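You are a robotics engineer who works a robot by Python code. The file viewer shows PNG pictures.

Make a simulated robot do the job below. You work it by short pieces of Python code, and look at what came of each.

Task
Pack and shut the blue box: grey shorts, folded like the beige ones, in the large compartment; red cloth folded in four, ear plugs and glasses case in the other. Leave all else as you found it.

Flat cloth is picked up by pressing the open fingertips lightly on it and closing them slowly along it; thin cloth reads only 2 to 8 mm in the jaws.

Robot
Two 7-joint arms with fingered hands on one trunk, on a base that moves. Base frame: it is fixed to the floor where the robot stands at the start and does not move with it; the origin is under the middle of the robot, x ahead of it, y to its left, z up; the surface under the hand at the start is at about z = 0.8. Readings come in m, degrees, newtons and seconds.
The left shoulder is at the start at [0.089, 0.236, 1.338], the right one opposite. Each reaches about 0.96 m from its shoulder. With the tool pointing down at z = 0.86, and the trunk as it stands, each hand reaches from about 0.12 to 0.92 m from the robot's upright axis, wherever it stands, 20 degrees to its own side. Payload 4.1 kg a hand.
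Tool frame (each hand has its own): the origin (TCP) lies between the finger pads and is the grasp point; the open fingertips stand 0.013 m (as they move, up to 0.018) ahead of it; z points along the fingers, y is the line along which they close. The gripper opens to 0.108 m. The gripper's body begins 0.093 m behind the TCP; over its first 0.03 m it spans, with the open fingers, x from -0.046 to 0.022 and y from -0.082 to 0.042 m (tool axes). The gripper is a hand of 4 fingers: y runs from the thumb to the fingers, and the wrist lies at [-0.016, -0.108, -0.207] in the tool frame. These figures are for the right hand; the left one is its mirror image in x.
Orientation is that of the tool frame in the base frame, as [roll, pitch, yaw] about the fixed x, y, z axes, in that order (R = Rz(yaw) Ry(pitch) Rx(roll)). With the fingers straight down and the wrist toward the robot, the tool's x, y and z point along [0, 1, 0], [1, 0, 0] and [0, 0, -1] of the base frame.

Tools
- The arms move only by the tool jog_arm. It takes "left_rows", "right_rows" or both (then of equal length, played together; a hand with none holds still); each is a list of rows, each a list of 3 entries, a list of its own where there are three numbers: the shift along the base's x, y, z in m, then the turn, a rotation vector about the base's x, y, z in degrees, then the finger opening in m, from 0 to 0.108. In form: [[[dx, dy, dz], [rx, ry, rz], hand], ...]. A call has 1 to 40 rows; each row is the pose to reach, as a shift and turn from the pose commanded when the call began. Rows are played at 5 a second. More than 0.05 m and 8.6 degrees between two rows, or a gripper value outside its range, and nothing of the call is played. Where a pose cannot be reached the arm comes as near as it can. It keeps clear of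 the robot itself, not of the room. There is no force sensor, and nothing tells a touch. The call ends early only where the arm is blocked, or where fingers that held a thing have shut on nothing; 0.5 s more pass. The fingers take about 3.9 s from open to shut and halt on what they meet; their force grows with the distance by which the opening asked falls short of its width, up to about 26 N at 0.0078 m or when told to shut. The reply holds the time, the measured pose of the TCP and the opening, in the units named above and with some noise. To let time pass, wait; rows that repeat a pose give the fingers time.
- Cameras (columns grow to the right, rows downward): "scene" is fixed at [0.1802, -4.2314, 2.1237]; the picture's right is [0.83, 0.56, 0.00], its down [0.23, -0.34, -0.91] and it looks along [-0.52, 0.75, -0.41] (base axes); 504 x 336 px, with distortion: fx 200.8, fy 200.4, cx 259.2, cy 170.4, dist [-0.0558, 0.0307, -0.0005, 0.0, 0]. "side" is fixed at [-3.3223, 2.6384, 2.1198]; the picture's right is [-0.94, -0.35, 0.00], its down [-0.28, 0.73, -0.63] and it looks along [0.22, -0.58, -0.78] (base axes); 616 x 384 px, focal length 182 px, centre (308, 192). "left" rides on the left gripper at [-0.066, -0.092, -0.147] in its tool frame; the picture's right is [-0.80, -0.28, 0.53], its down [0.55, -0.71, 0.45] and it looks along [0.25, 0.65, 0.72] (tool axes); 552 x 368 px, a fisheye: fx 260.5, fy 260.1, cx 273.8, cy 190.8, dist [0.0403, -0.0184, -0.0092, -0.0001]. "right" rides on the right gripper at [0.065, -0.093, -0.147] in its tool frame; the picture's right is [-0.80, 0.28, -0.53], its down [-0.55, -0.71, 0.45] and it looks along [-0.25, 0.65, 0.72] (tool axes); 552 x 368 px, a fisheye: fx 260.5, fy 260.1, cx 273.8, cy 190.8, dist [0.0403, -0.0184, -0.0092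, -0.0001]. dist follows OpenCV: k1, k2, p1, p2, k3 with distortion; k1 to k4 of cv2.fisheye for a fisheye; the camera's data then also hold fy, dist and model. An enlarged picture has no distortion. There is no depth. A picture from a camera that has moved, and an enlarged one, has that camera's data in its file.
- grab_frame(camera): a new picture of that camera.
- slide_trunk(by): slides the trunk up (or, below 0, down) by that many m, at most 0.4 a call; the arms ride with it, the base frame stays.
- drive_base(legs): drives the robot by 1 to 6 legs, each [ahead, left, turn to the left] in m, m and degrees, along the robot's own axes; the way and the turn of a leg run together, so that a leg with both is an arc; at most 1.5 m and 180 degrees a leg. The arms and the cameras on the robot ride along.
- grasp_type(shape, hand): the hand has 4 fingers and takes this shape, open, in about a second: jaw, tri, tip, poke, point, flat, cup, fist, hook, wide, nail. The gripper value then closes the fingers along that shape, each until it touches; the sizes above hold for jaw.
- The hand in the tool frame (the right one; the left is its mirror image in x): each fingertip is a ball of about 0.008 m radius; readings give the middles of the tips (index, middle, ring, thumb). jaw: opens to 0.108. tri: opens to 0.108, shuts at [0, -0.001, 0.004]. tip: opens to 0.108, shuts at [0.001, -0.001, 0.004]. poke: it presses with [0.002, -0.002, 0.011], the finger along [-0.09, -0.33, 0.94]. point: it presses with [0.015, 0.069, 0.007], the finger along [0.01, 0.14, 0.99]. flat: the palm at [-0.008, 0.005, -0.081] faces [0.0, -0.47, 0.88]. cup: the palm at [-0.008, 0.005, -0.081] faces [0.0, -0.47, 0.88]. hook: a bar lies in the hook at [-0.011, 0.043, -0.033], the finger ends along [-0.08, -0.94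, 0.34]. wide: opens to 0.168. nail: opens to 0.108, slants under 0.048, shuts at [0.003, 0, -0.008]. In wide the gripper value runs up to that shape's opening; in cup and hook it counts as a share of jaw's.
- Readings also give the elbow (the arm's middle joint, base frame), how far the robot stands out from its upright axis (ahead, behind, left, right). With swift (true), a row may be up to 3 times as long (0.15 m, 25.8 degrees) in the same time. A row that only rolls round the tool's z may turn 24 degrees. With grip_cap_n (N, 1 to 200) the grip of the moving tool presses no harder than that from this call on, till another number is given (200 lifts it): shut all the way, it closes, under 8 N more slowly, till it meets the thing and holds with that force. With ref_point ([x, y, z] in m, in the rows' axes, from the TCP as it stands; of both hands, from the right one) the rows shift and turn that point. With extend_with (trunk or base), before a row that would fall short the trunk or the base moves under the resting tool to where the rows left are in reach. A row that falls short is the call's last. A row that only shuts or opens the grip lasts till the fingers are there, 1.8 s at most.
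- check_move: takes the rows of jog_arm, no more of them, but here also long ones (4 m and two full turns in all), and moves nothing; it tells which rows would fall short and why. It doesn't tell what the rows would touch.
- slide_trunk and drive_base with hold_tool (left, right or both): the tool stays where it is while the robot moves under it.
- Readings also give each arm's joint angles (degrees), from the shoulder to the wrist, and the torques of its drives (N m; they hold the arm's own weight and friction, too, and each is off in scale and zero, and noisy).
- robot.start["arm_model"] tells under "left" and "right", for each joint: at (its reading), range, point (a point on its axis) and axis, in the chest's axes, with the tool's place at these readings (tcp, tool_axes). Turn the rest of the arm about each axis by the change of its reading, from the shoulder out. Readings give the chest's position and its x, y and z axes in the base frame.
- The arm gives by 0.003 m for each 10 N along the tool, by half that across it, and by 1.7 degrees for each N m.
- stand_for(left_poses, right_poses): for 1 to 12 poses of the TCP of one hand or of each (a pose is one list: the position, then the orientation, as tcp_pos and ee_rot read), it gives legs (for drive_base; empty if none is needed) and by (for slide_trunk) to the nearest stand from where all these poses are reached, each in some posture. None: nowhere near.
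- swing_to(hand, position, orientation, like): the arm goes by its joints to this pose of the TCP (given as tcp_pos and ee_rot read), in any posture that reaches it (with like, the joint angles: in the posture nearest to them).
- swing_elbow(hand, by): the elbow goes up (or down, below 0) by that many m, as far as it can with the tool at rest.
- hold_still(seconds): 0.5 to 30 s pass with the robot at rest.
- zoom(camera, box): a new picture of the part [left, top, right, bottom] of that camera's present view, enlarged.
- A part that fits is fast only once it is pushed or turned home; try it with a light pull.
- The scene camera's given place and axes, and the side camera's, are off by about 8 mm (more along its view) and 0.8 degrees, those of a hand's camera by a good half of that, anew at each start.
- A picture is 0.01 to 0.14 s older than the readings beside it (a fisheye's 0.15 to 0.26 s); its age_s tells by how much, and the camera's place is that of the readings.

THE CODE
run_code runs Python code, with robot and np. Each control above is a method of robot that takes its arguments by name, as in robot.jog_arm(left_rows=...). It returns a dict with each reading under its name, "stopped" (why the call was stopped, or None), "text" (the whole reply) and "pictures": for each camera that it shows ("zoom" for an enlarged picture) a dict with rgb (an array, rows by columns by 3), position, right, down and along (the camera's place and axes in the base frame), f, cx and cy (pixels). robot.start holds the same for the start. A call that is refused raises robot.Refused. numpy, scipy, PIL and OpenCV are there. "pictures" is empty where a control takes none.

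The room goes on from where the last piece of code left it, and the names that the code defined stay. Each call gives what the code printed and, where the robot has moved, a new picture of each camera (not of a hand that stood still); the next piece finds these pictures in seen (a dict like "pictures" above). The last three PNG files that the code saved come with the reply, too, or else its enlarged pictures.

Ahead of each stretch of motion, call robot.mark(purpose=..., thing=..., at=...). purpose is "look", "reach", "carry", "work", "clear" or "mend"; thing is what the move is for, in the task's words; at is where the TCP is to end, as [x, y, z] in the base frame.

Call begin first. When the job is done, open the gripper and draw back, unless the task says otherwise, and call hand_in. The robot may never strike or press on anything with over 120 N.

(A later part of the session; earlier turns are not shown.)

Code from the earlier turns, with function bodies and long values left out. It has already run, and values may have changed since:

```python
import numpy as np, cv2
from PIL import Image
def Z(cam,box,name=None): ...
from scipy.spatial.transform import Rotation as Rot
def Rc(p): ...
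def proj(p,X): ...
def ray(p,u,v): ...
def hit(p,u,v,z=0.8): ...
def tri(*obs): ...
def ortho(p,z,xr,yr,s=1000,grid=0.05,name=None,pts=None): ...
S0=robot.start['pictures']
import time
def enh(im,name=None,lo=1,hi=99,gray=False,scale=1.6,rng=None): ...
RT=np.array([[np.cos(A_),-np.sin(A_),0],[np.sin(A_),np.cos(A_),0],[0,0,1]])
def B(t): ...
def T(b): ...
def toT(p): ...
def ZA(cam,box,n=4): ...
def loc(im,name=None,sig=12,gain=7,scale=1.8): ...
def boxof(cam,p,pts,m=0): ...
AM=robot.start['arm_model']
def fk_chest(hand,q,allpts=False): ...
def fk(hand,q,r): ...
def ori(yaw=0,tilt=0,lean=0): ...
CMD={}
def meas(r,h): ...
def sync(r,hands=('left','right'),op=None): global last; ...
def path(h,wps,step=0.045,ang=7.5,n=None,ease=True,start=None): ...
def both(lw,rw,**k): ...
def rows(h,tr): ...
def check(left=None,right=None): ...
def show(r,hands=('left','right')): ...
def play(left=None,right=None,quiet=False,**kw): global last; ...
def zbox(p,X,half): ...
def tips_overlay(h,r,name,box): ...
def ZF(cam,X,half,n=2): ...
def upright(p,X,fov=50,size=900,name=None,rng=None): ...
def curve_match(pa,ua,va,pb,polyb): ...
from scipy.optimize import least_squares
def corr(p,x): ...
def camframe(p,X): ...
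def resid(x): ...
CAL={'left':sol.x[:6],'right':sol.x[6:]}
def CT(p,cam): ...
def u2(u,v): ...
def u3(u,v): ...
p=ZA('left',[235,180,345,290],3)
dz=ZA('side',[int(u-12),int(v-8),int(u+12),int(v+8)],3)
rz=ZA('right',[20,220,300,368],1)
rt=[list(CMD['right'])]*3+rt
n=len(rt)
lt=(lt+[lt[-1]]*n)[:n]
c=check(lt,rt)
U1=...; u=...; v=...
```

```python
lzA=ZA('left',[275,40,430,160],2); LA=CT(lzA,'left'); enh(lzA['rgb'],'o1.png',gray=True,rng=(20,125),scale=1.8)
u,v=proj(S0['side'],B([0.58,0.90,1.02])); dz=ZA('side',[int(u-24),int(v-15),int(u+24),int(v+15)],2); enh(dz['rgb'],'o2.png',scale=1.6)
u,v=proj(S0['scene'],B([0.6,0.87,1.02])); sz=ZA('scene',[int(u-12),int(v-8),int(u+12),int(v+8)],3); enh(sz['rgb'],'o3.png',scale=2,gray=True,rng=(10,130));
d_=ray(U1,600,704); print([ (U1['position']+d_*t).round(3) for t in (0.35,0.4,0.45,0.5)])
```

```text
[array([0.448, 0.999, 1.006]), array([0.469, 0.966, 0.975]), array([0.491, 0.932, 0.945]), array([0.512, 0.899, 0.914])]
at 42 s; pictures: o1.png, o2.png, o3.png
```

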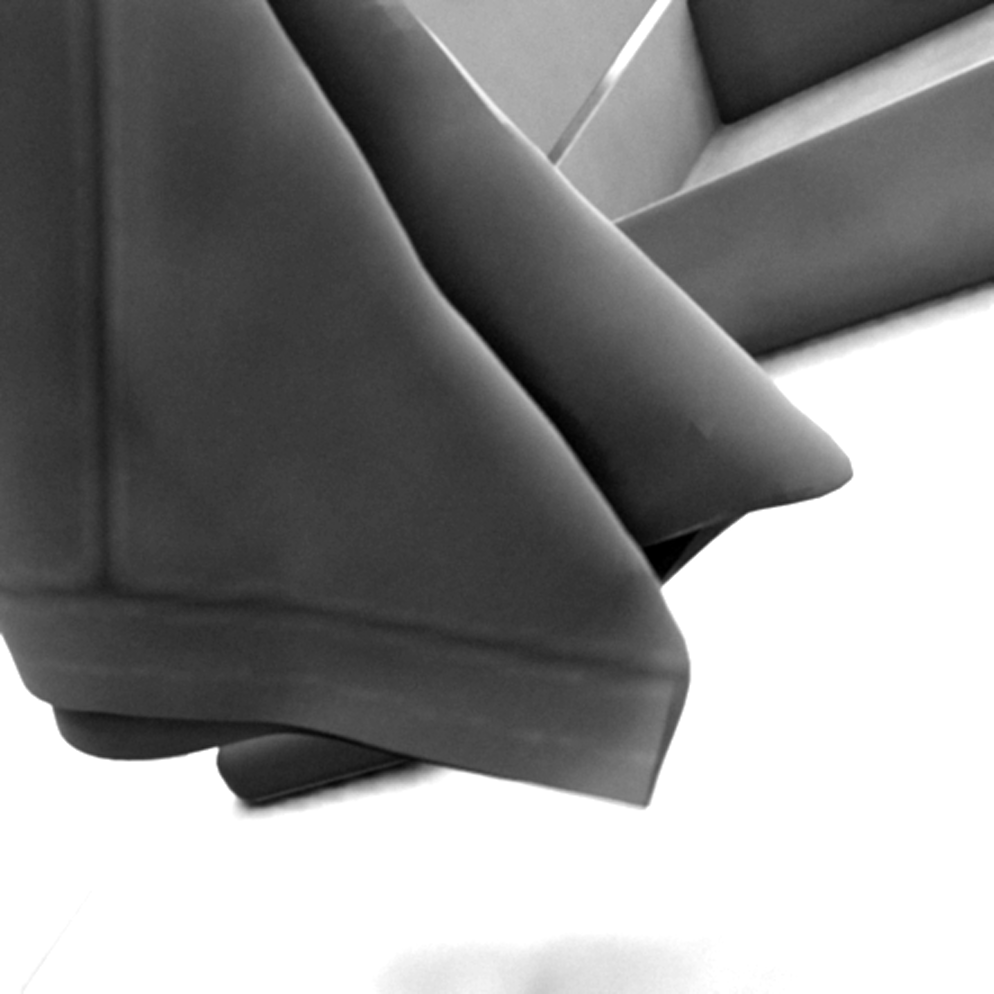

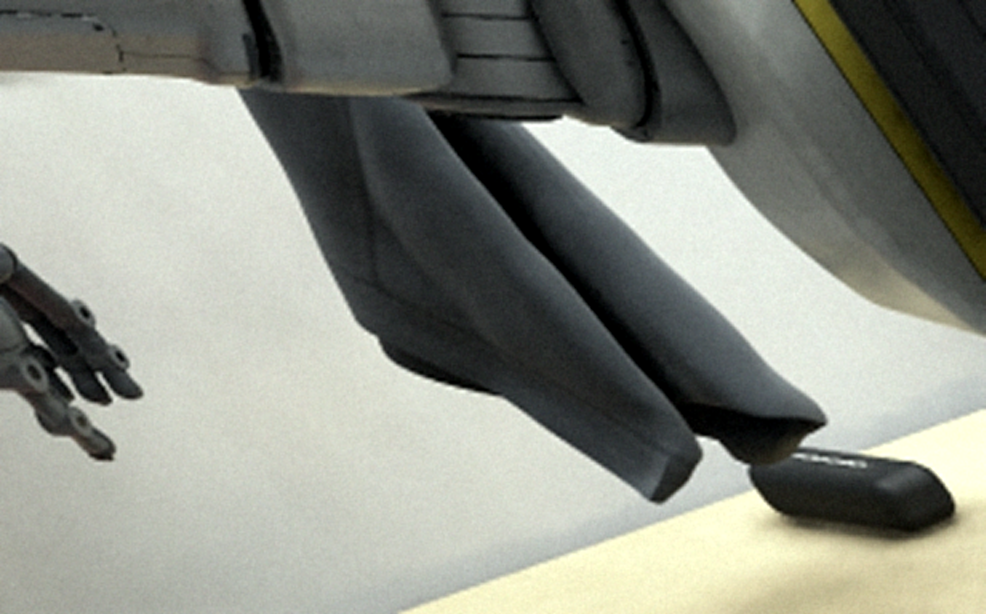

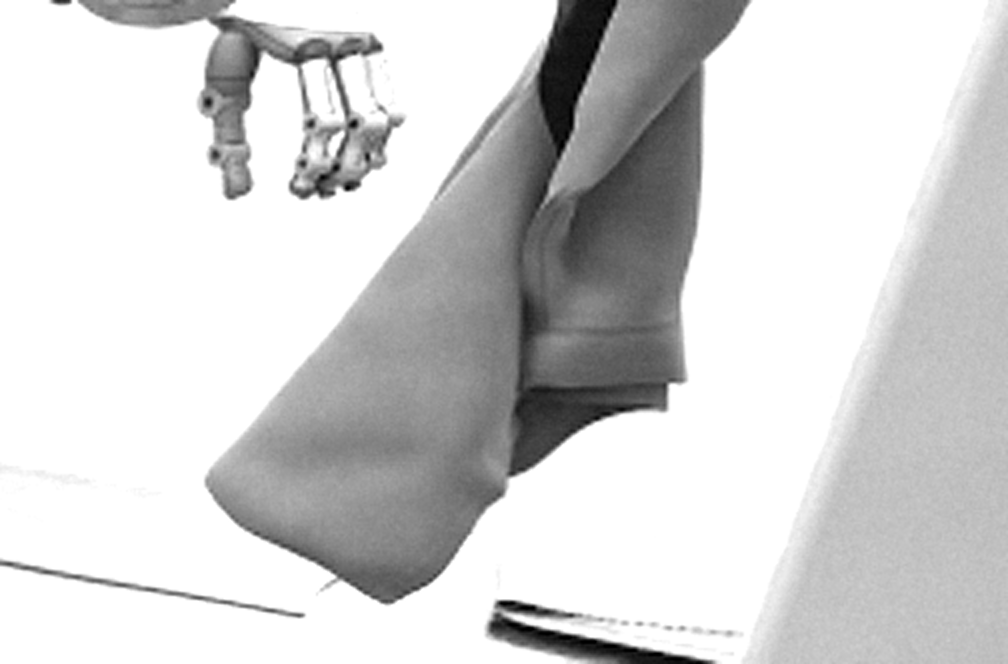

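```python
def tipsW(r,h):
    pT,R=meas(r,h); return np.array([B(pT+R@np.array(t)) for t in r[h+'_fingertips']])
def fitrot(p,Xs,uvs):
    f_=lambda x: np.r_[(proj(corr(p,np.r_[0,0,0,x]),Xs)-uvs).ravel(),x[2]*300]
    s_=least_squares(f_,np.zeros(3),x_scale=0.01); print('res',s_.fun.round(1)); return np.r_[0,0,0,s_.x]
tw=tipsW(last,'left')
CAL['side']=fitrot(dz,tw[[0,1,3]],np.array([(128,386),(95,390),(100,447)])/1.6)
CAL['scene']=fitrot(sz,tw[[0,3]],np.array([(303,185),(237,183)])/2)
print(np.degrees(CAL['side'][3:]),np.degrees(CAL['scene'][3:]))
D=CT(dz,'side'); SC=CT(sz,'scene')
for nm,l,s_ in [('corner',(648,805),(659,502)),('bandside',(688,675),(700,455)),('seam',(105,592),(378,290)),('leg2',(852,472),(826,421)),('waistmid',(290,724),(502,395)),('waistfar',(45,702),(375,335))]:
    print(nm,tri((LA,l[0]/1.8,l[1]/1.8),(D,s_[0]/1.6,s_[1]/1.6)))
print('leg2 via scene',tri((LA,852/1.8,472/1.8),(SC,206/2,480/2)))
```

```text
res [ 0.   0.5 -0.6  0.9  0.6 -1.4 -0. ]
res [-0.3 -0.6  0.3  0.6 -0.1]
[ 0.13896866 -0.31368087 -0.00219925] [ 0.74861591  0.18904239 -0.01190661]
corner (array([0.4944, 0.9334, 0.943 ]), array([0.0022, 0.0022]))
bandside (array([0.4915, 0.8919, 0.9601]), array([0.0004, 0.0004]))
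seam (array([0.6051, 0.9643, 1.0781]), array([0.0004, 0.0004]))
leg2 (array([0.4688, 0.8098, 0.9625]), array([0.0013, 0.0013]))
waistmid (array([0.5858, 0.9476, 1.0054]), array([0.0007, 0.0007]))
waistfar (array([0.6588, 0.9684, 1.0436]), array([0.0031, 0.0031]))
leg2 via scene (array([0.4682, 0.8198, 0.9712]), array([0.0036, 0.0036]))
at 42 s; pictures: none, as the robot has not moved
```

```python
def frame(z,y):
    z=np.array(z,float); z/=np.linalg.norm(z); y=np.array(y,float); y-=z*(y@z); y/=np.linalg.norm(y)
    return np.array([np.cross(y,z),y,z]).T
QG=frame([0.12,-0.94,-0.30],[-0.45,0.2,0.85]); G=np.array([0.511,0.918,0.963])
print(QG.round(2),'wrist',G+QG@[0.016,-0.108,-0.207],'cam',G+QG@[-0.066,-0.092,-0.147])
pre=G+np.array([-0.005,0.085,0.005])
lt=path('left',[((0.49,1.09,1.01),Rot.from_matrix(np.array([CMD['left'][1],QG])).mean([0.25,0.75]).as_matrix(),0.045),(pre,QG,0.045)],step=0.04)
lt2=path('left',[(G,QG,0.045)],start=lt[-1],step=0.025)
c=check(lt+lt2); print(len(lt))
```

```text
[[ 0.88 -0.46  0.12]
 [-0.04 -0.32 -0.95]
 [ 0.47  0.83 -0.3 ]] wrist [0.54984365 1.14798    0.94378097] cam [0.47761546 1.08929512 0.8999726 ]
CHECK every row is in reach
left fingertips at the last pose, as now bent (base frame): [[0.595, 0.838, 0.983], [0.611, 0.836, 0.992], [0.626, 0.837, 1.002], [0.635, 0.853, 0.94]]
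13
at 44 s; pictures: scene, side
```

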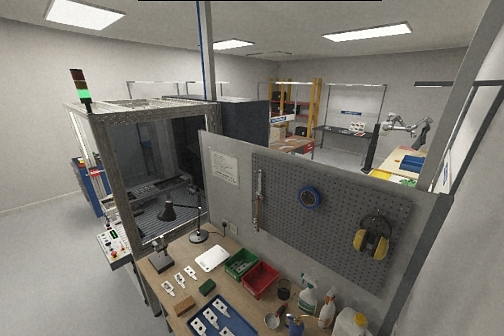

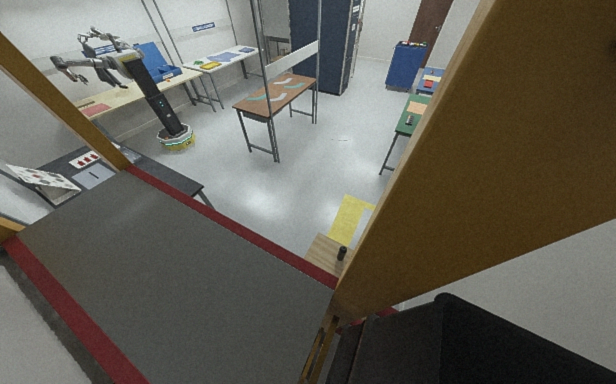

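```python
robot.mark(purpose='reach',thing='grey shorts',at=B(G).tolist())
r=play(lt)
SL=robot.grab_frame(camera='left')['pictures']['left']
lzB=ZA('left',zbox(SL,[0.51,0.92,0.97],80),1); LB=CT(lzB,'left'); enh(lzB['rgb'],'o1.png',gray=True,rng=(10,125),scale=1.8)
print(proj(LB,[[0.4944,0.9334,0.943],[0.4915,0.8919,0.9601],[0.5858,0.9476,1.0054]])*1.8)
u,v=proj(S0['side'],B([0.52,0.95,0.98])); dz=ZA('side',[int(u-18),int(v-11),int(u+18),int(v+11)],2); enh(dz['rgb'],'o2.png',scale=1.6);
```

```text
left T [0.5053 1.0023 0.969 ] err [-0.0007 -0.0007  0.001 ] rot err 0.2 w 0.0437 q [53.2, 41.5, -109.4, 39.9, 30.2, 108.1, 11.2] tq [21.19, 10.89, 5.53, -1.84, 0.83, 0.98, 0.04] elbow [0.27 1.2  1.16]
t 48.1 stopped None
[[632.57000124 503.94189139]
 [600.50612872 436.75071766]
 [ 28.94149205 752.93088223]]
at 49 s; pictures: scene, left, side, o1.png, o2.png
```

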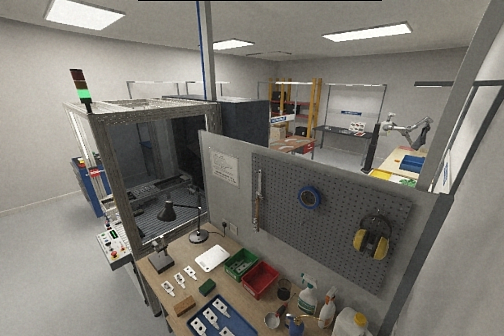

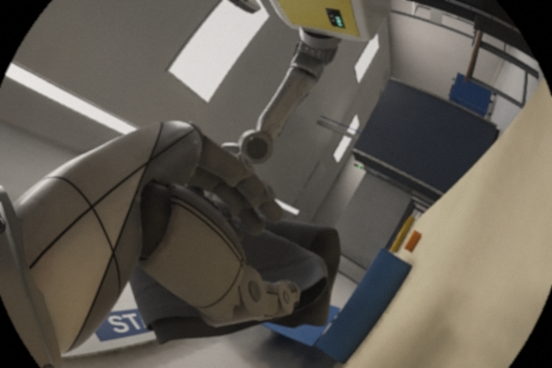

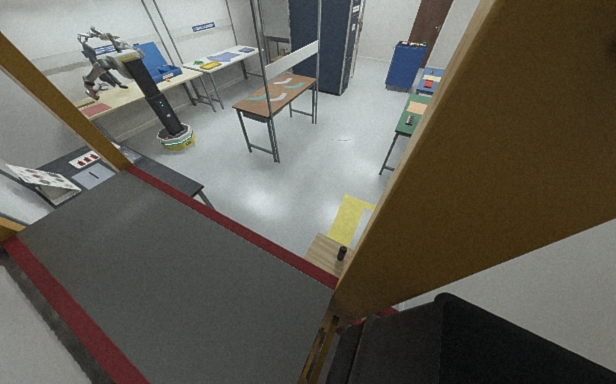

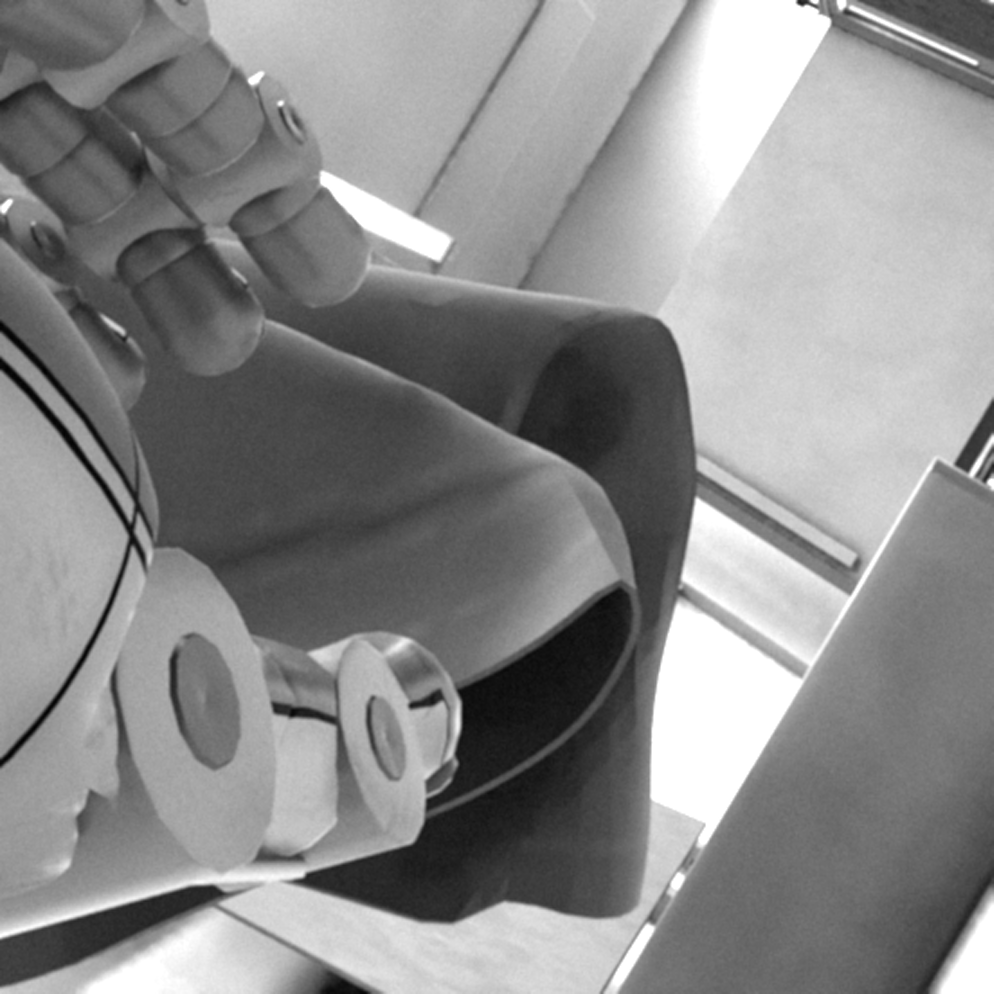

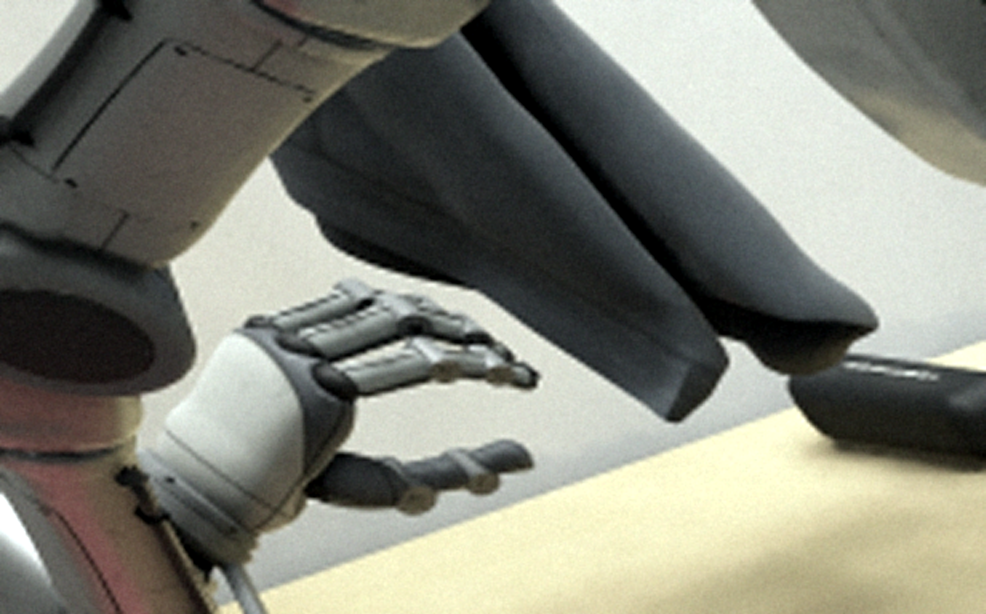

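```python
lzA2=ZA('left',zbox(SL,[0.51,0.92,0.97],80),1); LB2=CT(lzA2,'left'); print('drift',np.abs(lzA2['rgb'].astype(int)-lzB['rgb']).mean())
print('corner',tri((LA,648/1.8,805/1.8),(LB,622/1.8,584/1.8)))
print('bandside',tri((LA,684/1.8,672/1.8),(LB,562/1.8,466/1.8)))
edgeB=np.array([(622,584),(560,630),(500,668),(460,688)])/1.8
for q in [(600,798),(550,790),(500,780),(450,770)]:
    print(q,curve_match(LA,q[0]/1.8,q[1]/1.8,LB,edgeB))
bandB=np.array([(562,466),(480,478),(380,520),(220,566)])/1.8
for q in [(640,666),(560,655),(480,638)]:
    print('band',q,curve_match(LA,q[0]/1.8,q[1]/1.8,LB,bandB))
tw=tipsW(last,'left'); D=CT(dz,'side'); print(proj(D,T(tw))*1.6)
print('side',tri((D,672/1.6,420/1.6),(LB,622/1.8,584/1.8)))
```

```text
drift 8.020557655954631
corner (array([0.5039, 0.9233, 0.9376]), array([0.004, 0.004]))
bandside (array([0.4967, 0.8916, 0.9618]), array([0.004, 0.004]))
(600, 798) (array([0.5132, 0.9238, 0.9414]), np.float64(0.0001), array([329.65811966, 336.23931624]))
(550, 790) (array([0.5273, 0.9247, 0.9474]), np.float64(0.0), array([288.03418803, 364.61538462]))
(500, 780) (array([0.5394, 0.9253, 0.9539]), np.float64(0.0021), array([255.55555556, 382.22222222]))
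(450, 770) (array([0.5469, 0.9245, 0.9581]), np.float64(0.01), array([255.55555556, 382.22222222]))
band (640, 666) (array([0.5033, 0.8934, 0.9667]), np.float64(0.0001), array([299.37321937, 260.76923077]))
band (560, 655) (array([0.5207, 0.9012, 0.9815]), np.float64(0.0001), array([232.47863248, 279.91452991]))
band (480, 638) (array([0.5394, 0.9059, 0.9963]), np.float64(0.0001), array([167.80626781, 301.33903134]))
[[522.61878203 374.12659341]
 [494.7556697  352.84691364]
 [463.62323168 334.25625553]
 [516.42695435 454.05721298]]
side (array([0.5065, 0.9313, 0.939 ]), array([0.0006, 0.0006]))
at 49 s; pictures: 143_zoom.png
```

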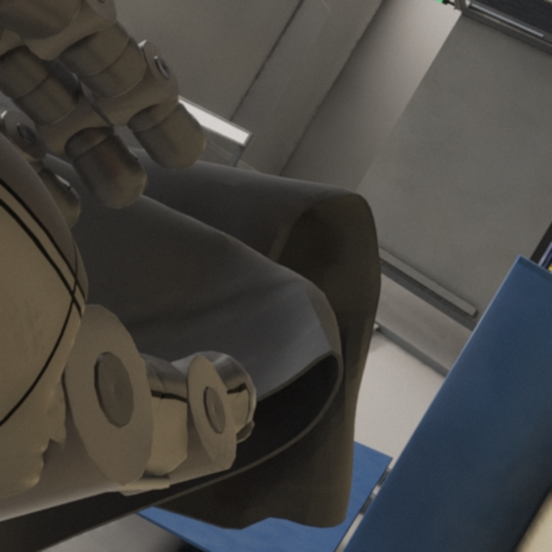

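```python
ims=[]
for i in range(6):
    zz=robot.zoom(camera='left',box=zbox(SL,[0.51,0.92,0.97],80)); p=zz['pictures']['zoom']
    ims.append(enh(p['rgb'][200:450,200:420],gray=True,rng=(10,125),scale=1.6)); print(zz.get('time_s'))
    time.sleep(0.35)
Image.fromarray(np.vstack([np.hstack(ims[:3]),np.hstack(ims[3:])])).save('o1.png')
```

```text
None
None
None
None
None
None
at 49 s; pictures: o1.png
```

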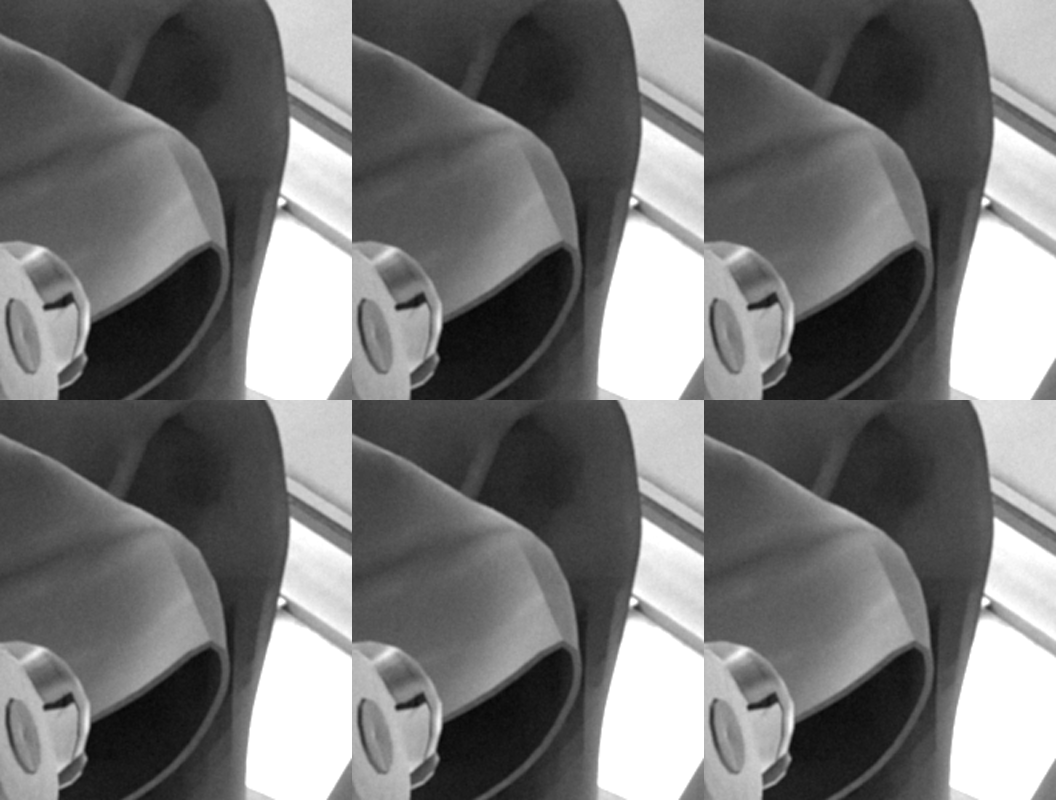

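```python
robot.mark(purpose='reach',thing='grey shorts',at=B([0.52,0.902,0.968]).tolist())
lt=path('left',[((0.517,0.945,0.958),QG,0.045),((0.520,0.912,0.959),QG,0.043)],step=0.022)
r=play(lt)
lzB=ZA('left',[215,170,375,340],1); enh(lzB['rgb'],'o1.png',gray=True,rng=(10,125),scale=1.8)
u,v=proj(S0['side'],B([0.52,0.93,0.97])); dz=ZA('side',[int(u-12),int(v-8),int(u+12),int(v+8)],2); enh(dz['rgb'],'o2.png',scale=1.6);
```

```text
left T [0.5188 0.9109 0.9601] err [-0.0012 -0.0011  0.0011] rot err 0.3 w 0.0428 q [55.5, 36.5, -108.7, 45.0, 31.2, 98.3, 9.7] tq [21.86, 10.18, 5.52, -0.67, 0.61, 0.93, 0.07] elbow [0.29 1.17 1.16]
t 50.4 stopped None
at 51 s; pictures: scene, left, side, o1.png, o2.png
```

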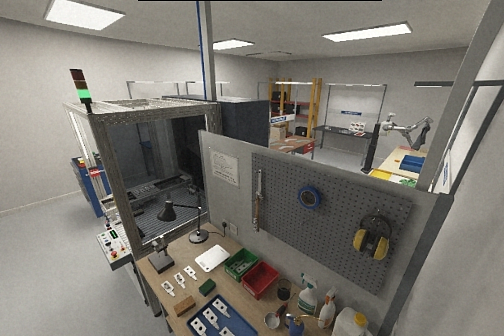

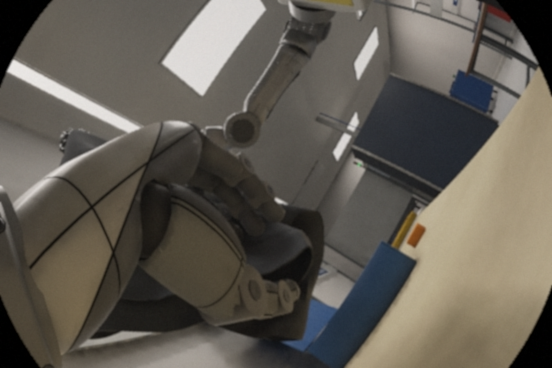

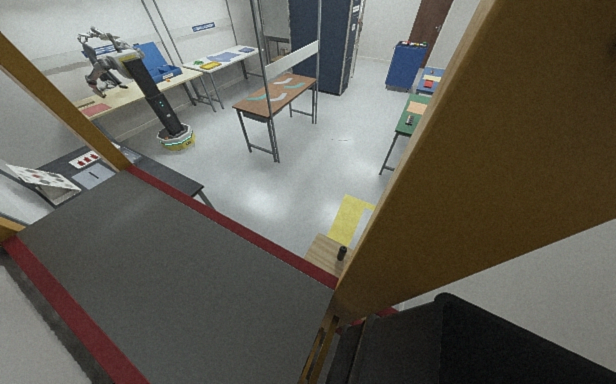

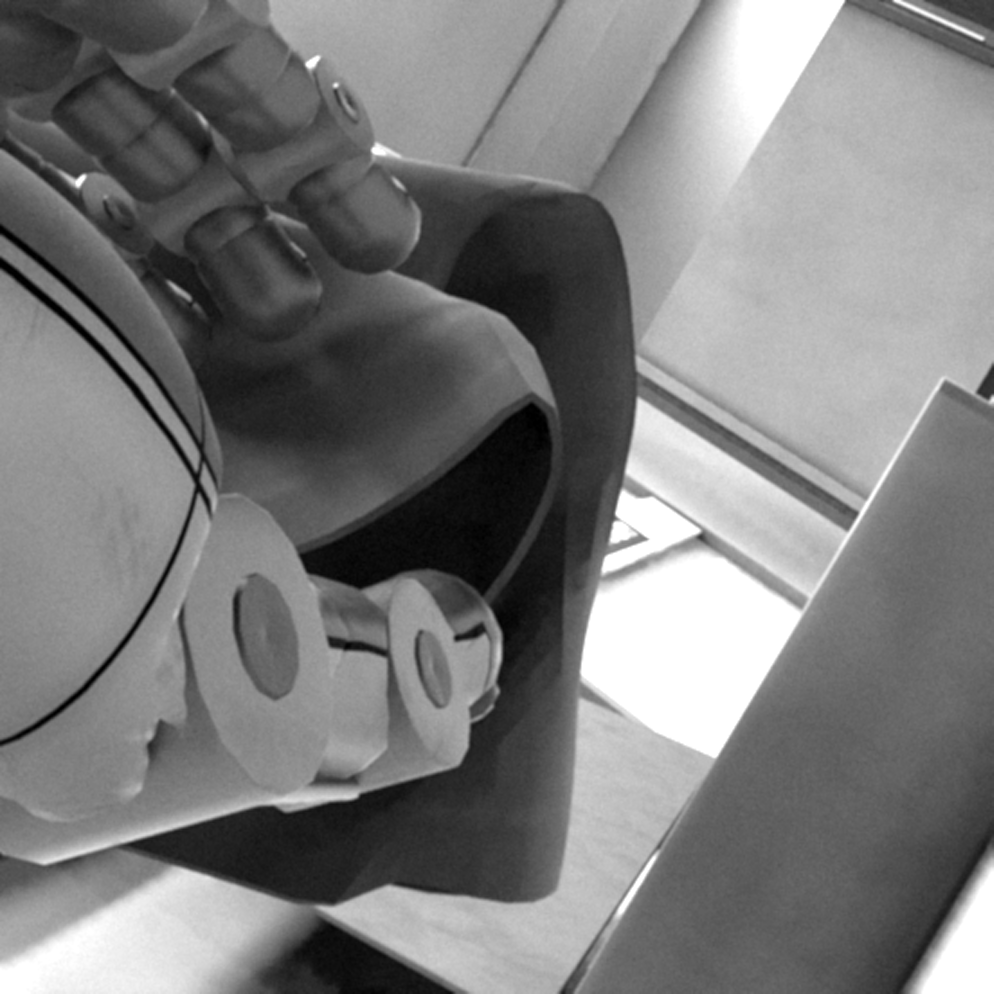

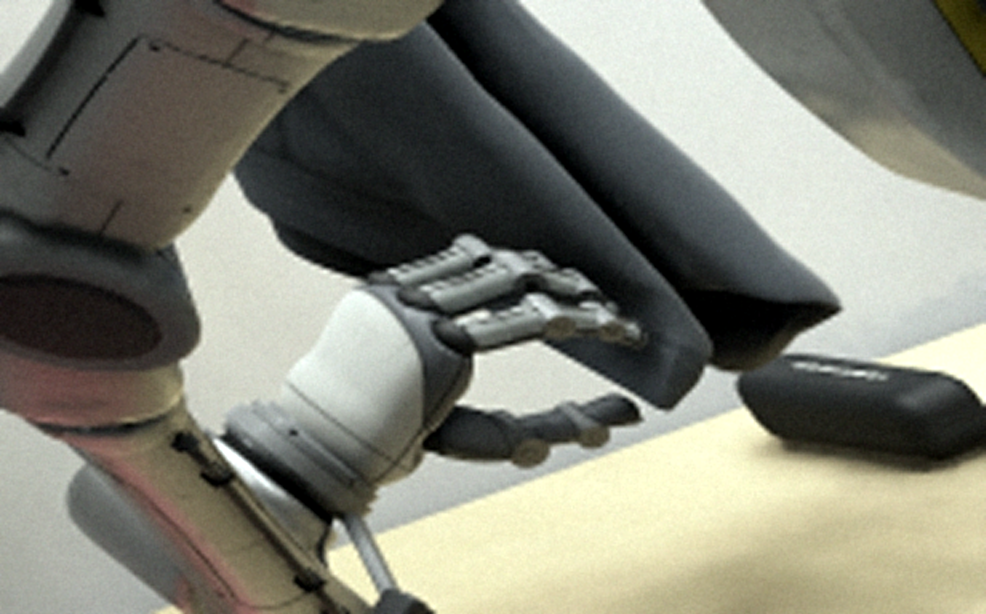

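```python
LB=CT(lzB,'left'); D=CT(dz,'side')
tw=T(tipsW(last,'left')); print(proj(D,tw)*1.6, tw.round(3))
pT,R=meas(last,'left')
X,res=tri((LB,530/1.8,397/1.8),(D,668/1.6,408/1.6)); print('corner',X,res,(X-pT)@R)
edgeD=np.array([(668,408),(630,390),(590,368),(552,345)])/1.6
for q in [(490,432),(450,465),(400,502),(350,530),(305,548)]:
    X,res,qq=curve_match(LB,q[0]/1.8,q[1]/1.8,D,edgeD); print(q,X,res,((X-pT)@R).round(3))
```

```text
[[632.83049873 330.65651053]
 [605.50079749 310.99319896]
 [575.5339828  291.7406791 ]
 [624.51558617 409.506345  ]] [[0.497 0.897 0.98 ]
 [0.515 0.897 0.988]
 [0.529 0.9   0.997]
 [0.535 0.917 0.936]]
corner [0.5027 0.9078 0.9412] [0.0025 0.0025] [-0.02292538 -0.00733064  0.00673237]
(490, 432) [0.5099 0.9111 0.9449] 0.0 [-0.015 -0.009  0.003]
(450, 465) [0.5162 0.9122 0.947 ] 0.0 [-0.008 -0.01   0.002]
(400, 502) [0.5236 0.9133 0.9497] 0.0001 [-0.001 -0.012  0.001]
(350, 530) [0.5302 0.9147 0.9532] 0.0 [ 0.007 -0.012 -0.   ]
(305, 548) [0.5352 0.9163 0.9567] 0.0 [ 0.013 -0.012 -0.002]
at 51 s; pictures: none, as the robot has not moved
```

```python
def thumb_off(h,w):
    sx=1 if h=='left' else -1
    return np.array([sx*np.interp(w,[0,0.04,0.108],[-0.001,0.0016,0.007]),-(w/2+0.0075),0.003])
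def at_thumb(h,X,Q,w): return [np.array(X)-Q@thumb_off(h,w),Q,w]
Ta=np.array([0.535,0.917,0.935]); Tb=np.array([0.529,0.908,0.938]); Tc=np.array([0.526,0.902,0.955])
lt=[at_thumb('left',Ta+(Tb-Ta)*max(0,(i-4)/4),QG,0.043+0.0056*i) for i in range(1,9)]
lt+=[at_thumb('left',Tb+(Tc-Tb)*s,QG,0.088) for s in (0.33,0.67,1)]
robot.mark(purpose='reach',thing='grey shorts',at=B([0.52,0.902,0.962]).tolist())
r=play(lt)
lzB=ZA('left',[215,170,385,368],1); enh(lzB['rgb'],'o1.png',gray=True,rng=(10,125),scale=1.8)
u,v=proj(S0['side'],B([0.52,0.93,0.97])); dz=ZA('side',[int(u-12),int(v-8),int(u+12),int(v+8)],2); enh(dz['rgb'],'o2.png',scale=1.6);
```

```text
left T [0.4953 0.8884 0.9969] err [-0.0018 -0.      0.001 ] rot err 0.2 w 0.0895 q [57.9, 44.9, -105.4, 65.1, 28.4, 86.8, 6.9] tq [20.76, 9.05, 7.65, -0.33, 0.5, 1.02, -0.06] elbow [0.28 1.21 1.2 ]
t 54.5 stopped None
at 55 s; pictures: scene, left, side, o1.png, o2.png
```

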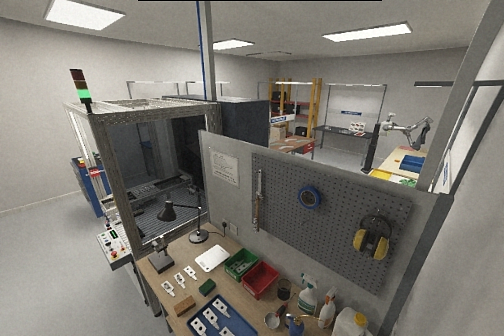

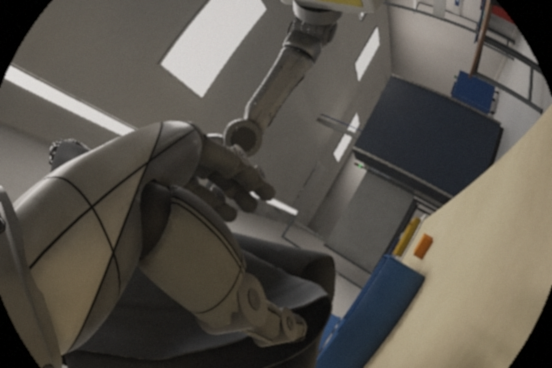

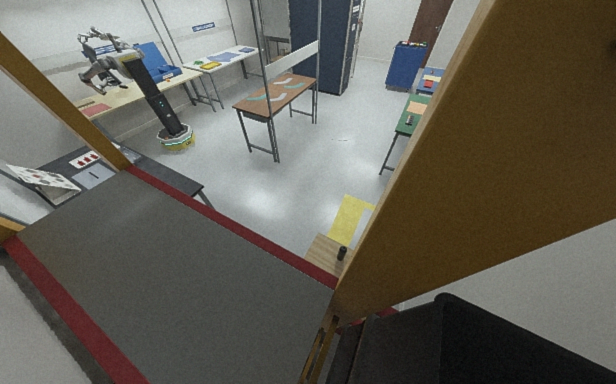

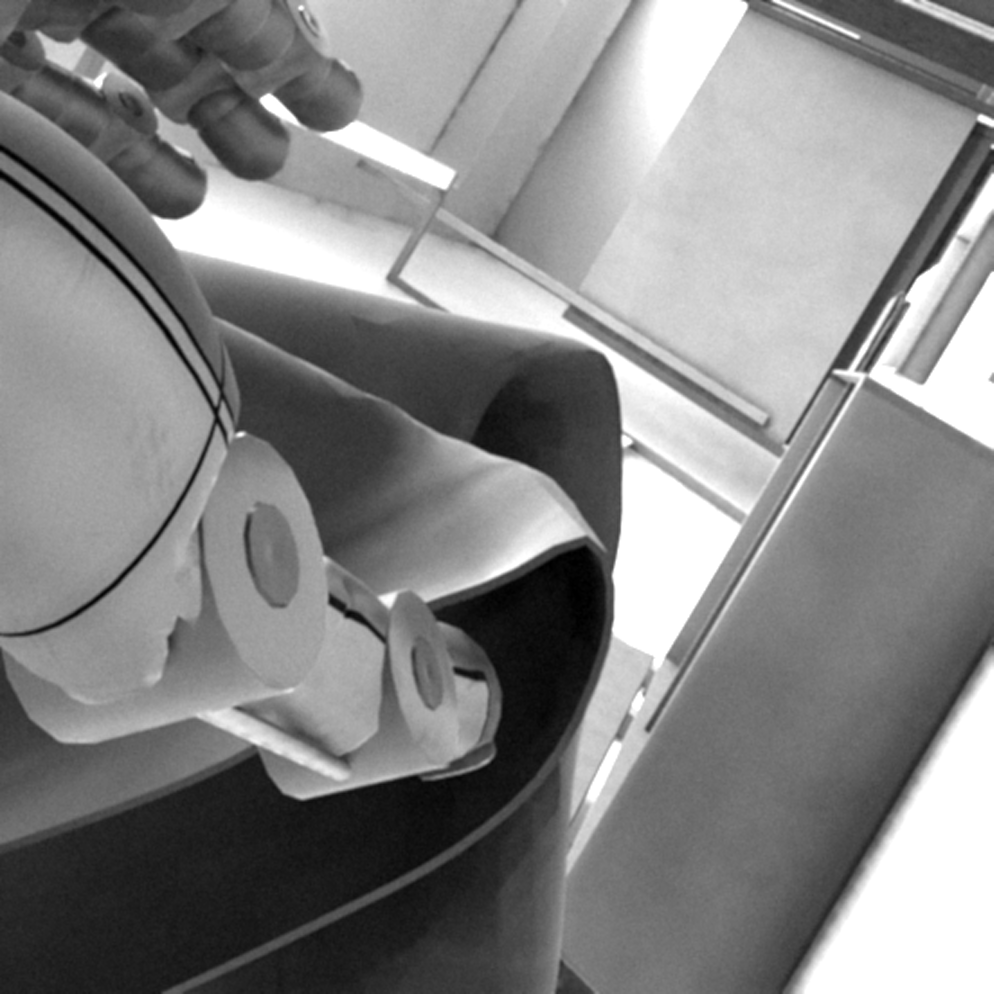

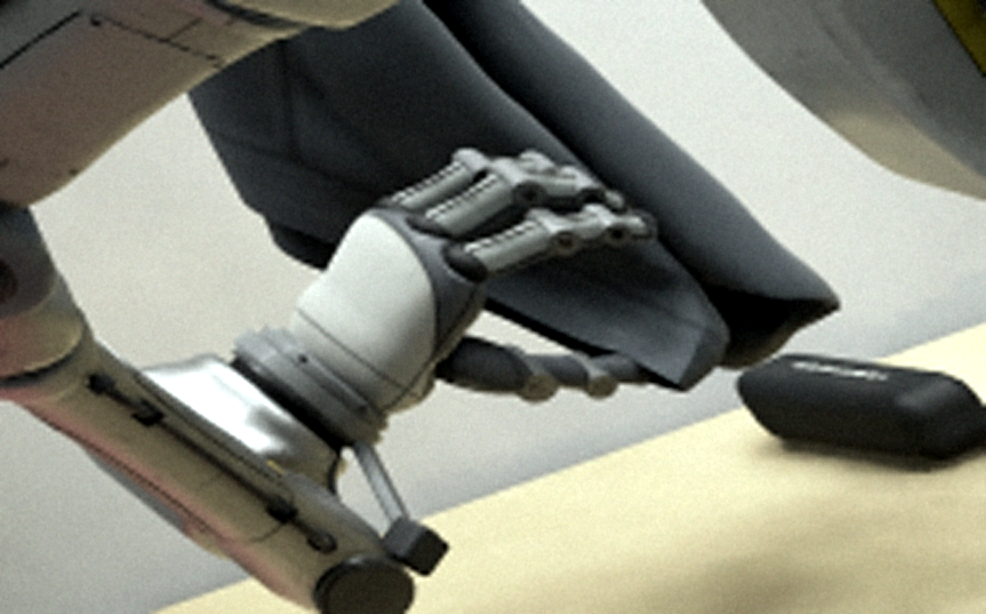

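```python
LB=CT(lzB,'left'); D=CT(dz,'side'); pT,R=meas(last,'left'); tw=T(tipsW(last,'left'))
X,res=tri((LB,585/1.8,541/1.8),(D,683/1.6,390/1.6)); print('corner',X,res,((X-tw[3])@R).round(3), tw[3])
Td=np.array([0.524,0.893,0.957])
ws=list(np.arange(0.088-0.0056,0.004,-0.0056))
lt=[at_thumb('left',Tc+(Td-Tc)*min(1,(i+1)/3),QG,w) for i,w in enumerate(ws)]
lt+=[[lt[-1][0],QG,0.0]]*2
r=play(lt); print(r['left_fingertips'])
lzB=ZA('left',[215,170,375,340],1); enh(lzB['rgb'],'o1.png',gray=True,rng=(10,125),scale=1.8)
u,v=proj(S0['side'],B([0.52,0.93,0.97])); dz=ZA('side',[int(u-12),int(v-8),int(u+12),int(v+8)],2); enh(dz['rgb'],'o2.png',scale=1.6);
```

```text
corner [0.4967 0.8959 0.948 ] [0.0019 0.0019] [-0.028  0.009  0.005] [0.52480824 0.90249727 0.95581118]
left T [0.5173 0.8912 0.9689] err [-0.001  -0.0007  0.0006] rot err 0.2 w 0.0039 q [56.6, 37.7, -107.6, 50.5, 30.6, 94.1, 8.9] tq [21.47, 9.52, 6.58, -0.67, 0.6, 0.93, 0.09] elbow [0.29 1.18 1.16]
t 59.7 stopped None
[[-0.012, 0.0067, 0.0028], [0.0098, 0.0058, 0.0033], [0.0275, 0.0043, 0.0008], [-0.0013, -0.0047, 0.0001]]
at 60 s; pictures: scene, left, side, o1.png, o2.png
```

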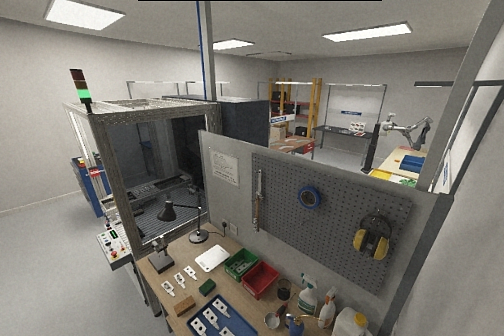

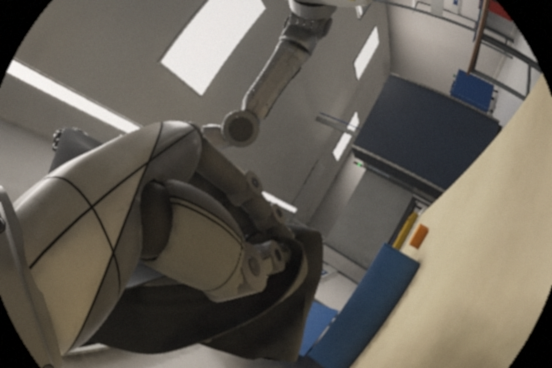

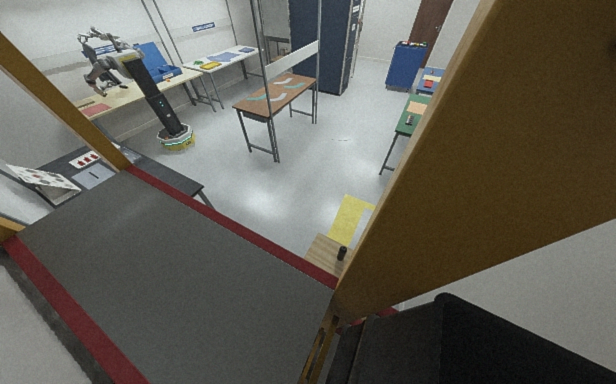

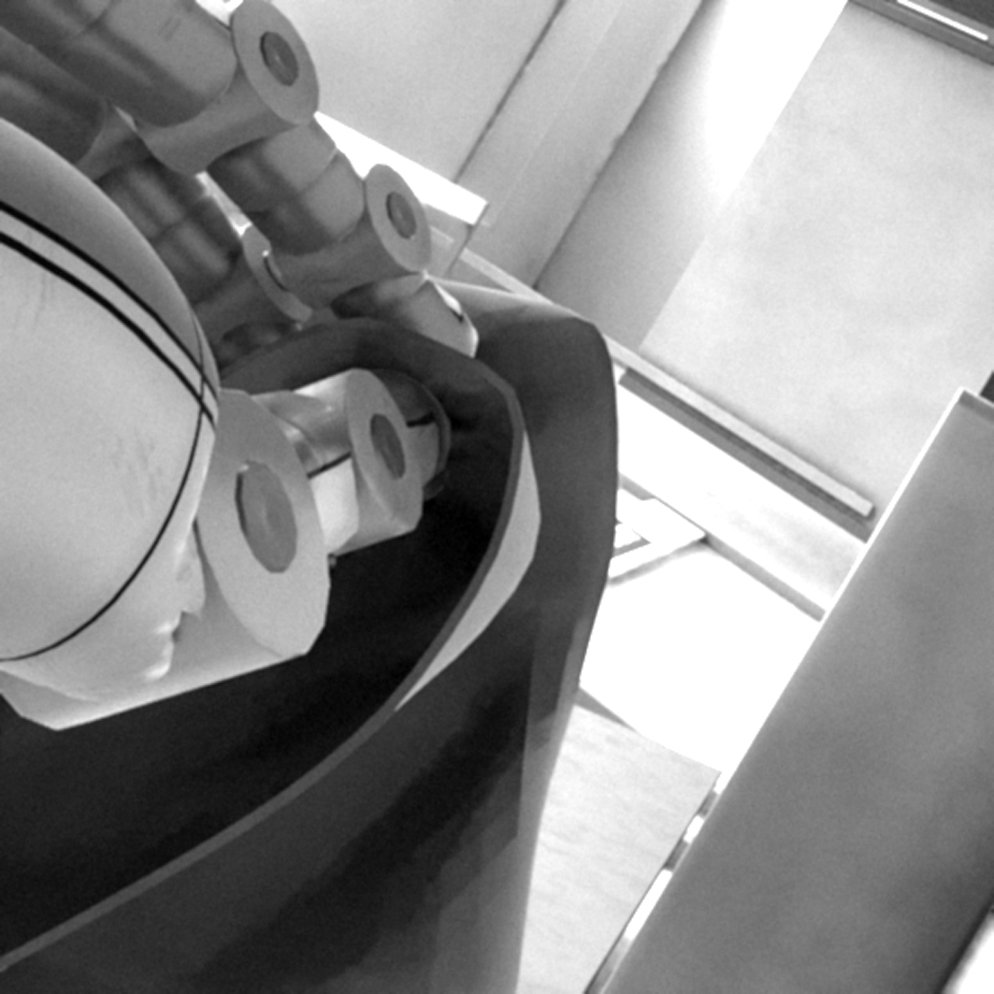

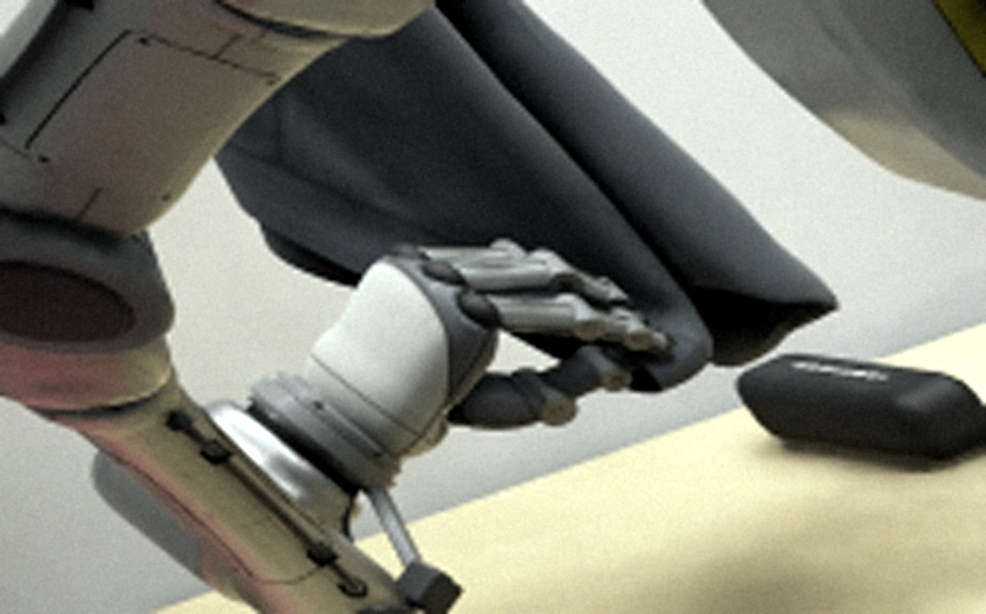

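```python
def chestT(r=None,du=0,dv=0,dyaw=0,dz=0):
    r=r or last
    C=RT.T@np.array(r['chest axes']).T; c=T(r['chest position'])+[du,dv,dz]
    return c,Rot.from_euler('z',dyaw,degrees=True).as_matrix()@C
def ik(h,p,R,q0=None,ch=None,tries=1,margin=6):
    c,C=ch or chestT(); pc=C.T@(np.array(p)-c); Rcq=C.T@R
    lo,hi=np.array(AM[h]['range']).T; mid=(lo+hi)/2; half=(hi-lo)/2
    def f(q):
        pp,Rt=fk_chest(h,q)
        return np.r_[(pp-pc)*100,Rot.from_matrix(Rt@Rcq.T).as_rotvec()*30,0.15*((q-mid)/half)**3]
    best=None; rng_=np.random.default_rng(0)
    for t in range(tries):
        s=np.array(q0 if q0 is not None else last[h+'_joint angles'],float) if t==0 else mid+half*rng_.uniform(-.8,.8,7)
        s_=least_squares(f,np.clip(s,lo+margin+.1,hi-margin-.1),bounds=(lo+margin,hi-margin),x_scale=30,max_nfev=60)
        if best is None or s_.cost<best.cost: best=s_
    q=best.x; pp,Rt,pts,_=fk_chest(h,q,True)
    return q.round(0),round(np.linalg.norm(pp-pc),3),round(np.degrees(Rot.from_matrix(Rt@Rcq.T).magnitude()),1),(c+C@pts[3]).round(2)
def fr_xz(x,z):
    z=np.array(z,float); z/=np.linalg.norm(z); x=np.array(x,float); x-=z*(x@z); x/=np.linalg.norm(x)
    return np.array([x,np.cross(z,x),z]).T
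for nm,Q in {'y-120 t45':ori(-120,45),'y-120 t20':ori(-120,20),'sup70':fr_xz([0,-1,0],[.94,0,-.34]),'sup45':fr_xz([0,-1,0],[.7,0,-.7]),'sup10':fr_xz([0,-1,0],[.2,0,-1]),'mix':fr_xz([.5,-.85,0],[.45,-.3,-.8]),'mix2':fr_xz([.5,-.85,0],[.2,-.15,-.95])}.items():
    print(nm)
    for P_ in ([0.5,0.92,1.48],[0.36,0.97,1.27],[0.66,0.97,0.84]):
        print('   ',P_,ik('left',P_,Q,tries=1))
```

```text
y-120 t45
    [0.5, 0.92, 1.48] (array([ 94.,  53., -78.,  54.,   4., 101.,  97.]), np.float64(0.0), np.float64(0.0), array([0.32, 1.19, 1.43]))
    [0.36, 0.97, 1.27] (array([ 64.,  75., -70.,  98.,  -7.,  83.,  80.]), np.float64(0.0), np.float64(0.0), array([0.2 , 1.33, 1.34]))
    [0.66, 0.97, 0.84] (array([  62.,   25., -141.,   17.,   38.,   97.,   37.]), np.float64(0.121), np.float64(17.8), array([0.32, 1.1 , 1.15]))
y-120 t20
    [0.5, 0.92, 1.48] (array([108.,  52., -93.,  49.,  -8., 106.,  93.]), np.float64(0.0), np.float64(0.0), array([0.31, 1.16, 1.51]))
    [0.36, 0.97, 1.27] (array([ 81.,  78., -79., 101., -23.,  79.,  89.]), np.float64(0.0), np.float64(0.0), array([0.2 , 1.32, 1.41]))
    [0.66, 0.97, 0.84] (array([  66.,   24., -141.,   14.,   22.,   86.,   39.]), np.float64(0.078), np.float64(11.6), array([0.33, 1.09, 1.17]))
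sup70
    [0.5, 0.92, 1.48] (array([127.,  65., -86.,  97., -78.,  84.,  59.]), np.float64(0.0), np.float64(0.0), array([0.21, 1.2 , 1.6 ]))
    [0.36, 0.97, 1.27] (array([ 75.,  61., -37., 138., -99., 109.,  86.]), np.float64(0.011), np.float64(1.6), array([0.28, 1.27, 1.37]))
    [0.66, 0.97, 0.84] (array([  66.,   36.,  -92.,   66., -131.,   40.,   69.]), np.float64(0.0), np.float64(0.0), array([0.33, 1.15, 1.22]))
sup45
    [0.5, 0.92, 1.48] (array([131.,  57., -99.,  76., -55.,  96.,  43.]), np.float64(0.0), np.float64(0.0), array([0.23, 1.16, 1.62]))
    [0.36, 0.97, 1.27] (array([111.,  75., -87., 125., -71.,  81.,  70.]), np.float64(0.0), np.float64(0.0), array([0.21, 1.27, 1.52]))
    [0.66, 0.97, 0.84] (array([ 66.,  31., -85.,  44., -94.,  57.,  28.]), np.float64(0.0), np.float64(0.0), array([0.34, 1.11, 1.21]))
sup10
    [0.5, 0.92, 1.48] (array([ 140.,   41., -141.,   60.,  -16.,  109.,   20.]), np.float64(0.024), np.float64(5.5), array([0.23, 1.06, 1.65]))
    [0.36, 0.97, 1.27] (array([ 112.,   66., -101.,  103.,  -45.,   95.,   51.]), np.float64(0.0), np.float64(0.0), array([0.25, 1.23, 1.53]))
    [0.66, 0.97, 0.84] (array([  73.,   14., -141.,    8.,  -22.,   85.,   -0.]), np.float64(0.043), np.float64(6.3), array([0.35, 1.02, 1.2 ]))
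mix
    [0.5, 0.92, 1.48] (array([117.,  62., -90.,  69., -31.,  93.,  53.]), np.float64(0.0), np.float64(0.0), array([0.25, 1.21, 1.55]))
    [0.36, 0.97, 1.27] (array([ 84.,  85., -70., 116., -46.,  71.,  61.]), np.float64(0.0), np.float64(0.0), array([0.16, 1.34, 1.44]))
    [0.66, 0.97, 0.84] (array([  67.,   22., -141.,   13.,   12.,   73.,   -5.]), np.float64(0.006), np.float64(0.8), array([0.33, 1.07, 1.18]))
mix2
    [0.5, 0.92, 1.48] (array([ 123.,   51., -109.,   53.,  -18.,  109.,   55.]), np.float64(0.0), np.float64(0.0), array([0.28, 1.13, 1.58]))
    [0.36, 0.97, 1.27] (array([ 96.,  77., -85., 106., -39.,  82.,  69.]), np.float64(0.0), np.float64(0.0), array([0.21, 1.3 , 1.46]))
    [0.66, 0.97, 0.84] (array([  69.,   20., -141.,   11.,    2.,   81.,   12.]), np.float64(0.039), np.float64(5.7), array([0.34, 1.06, 1.19]))
at 60 s; pictures: none, as the robot has not moved
```

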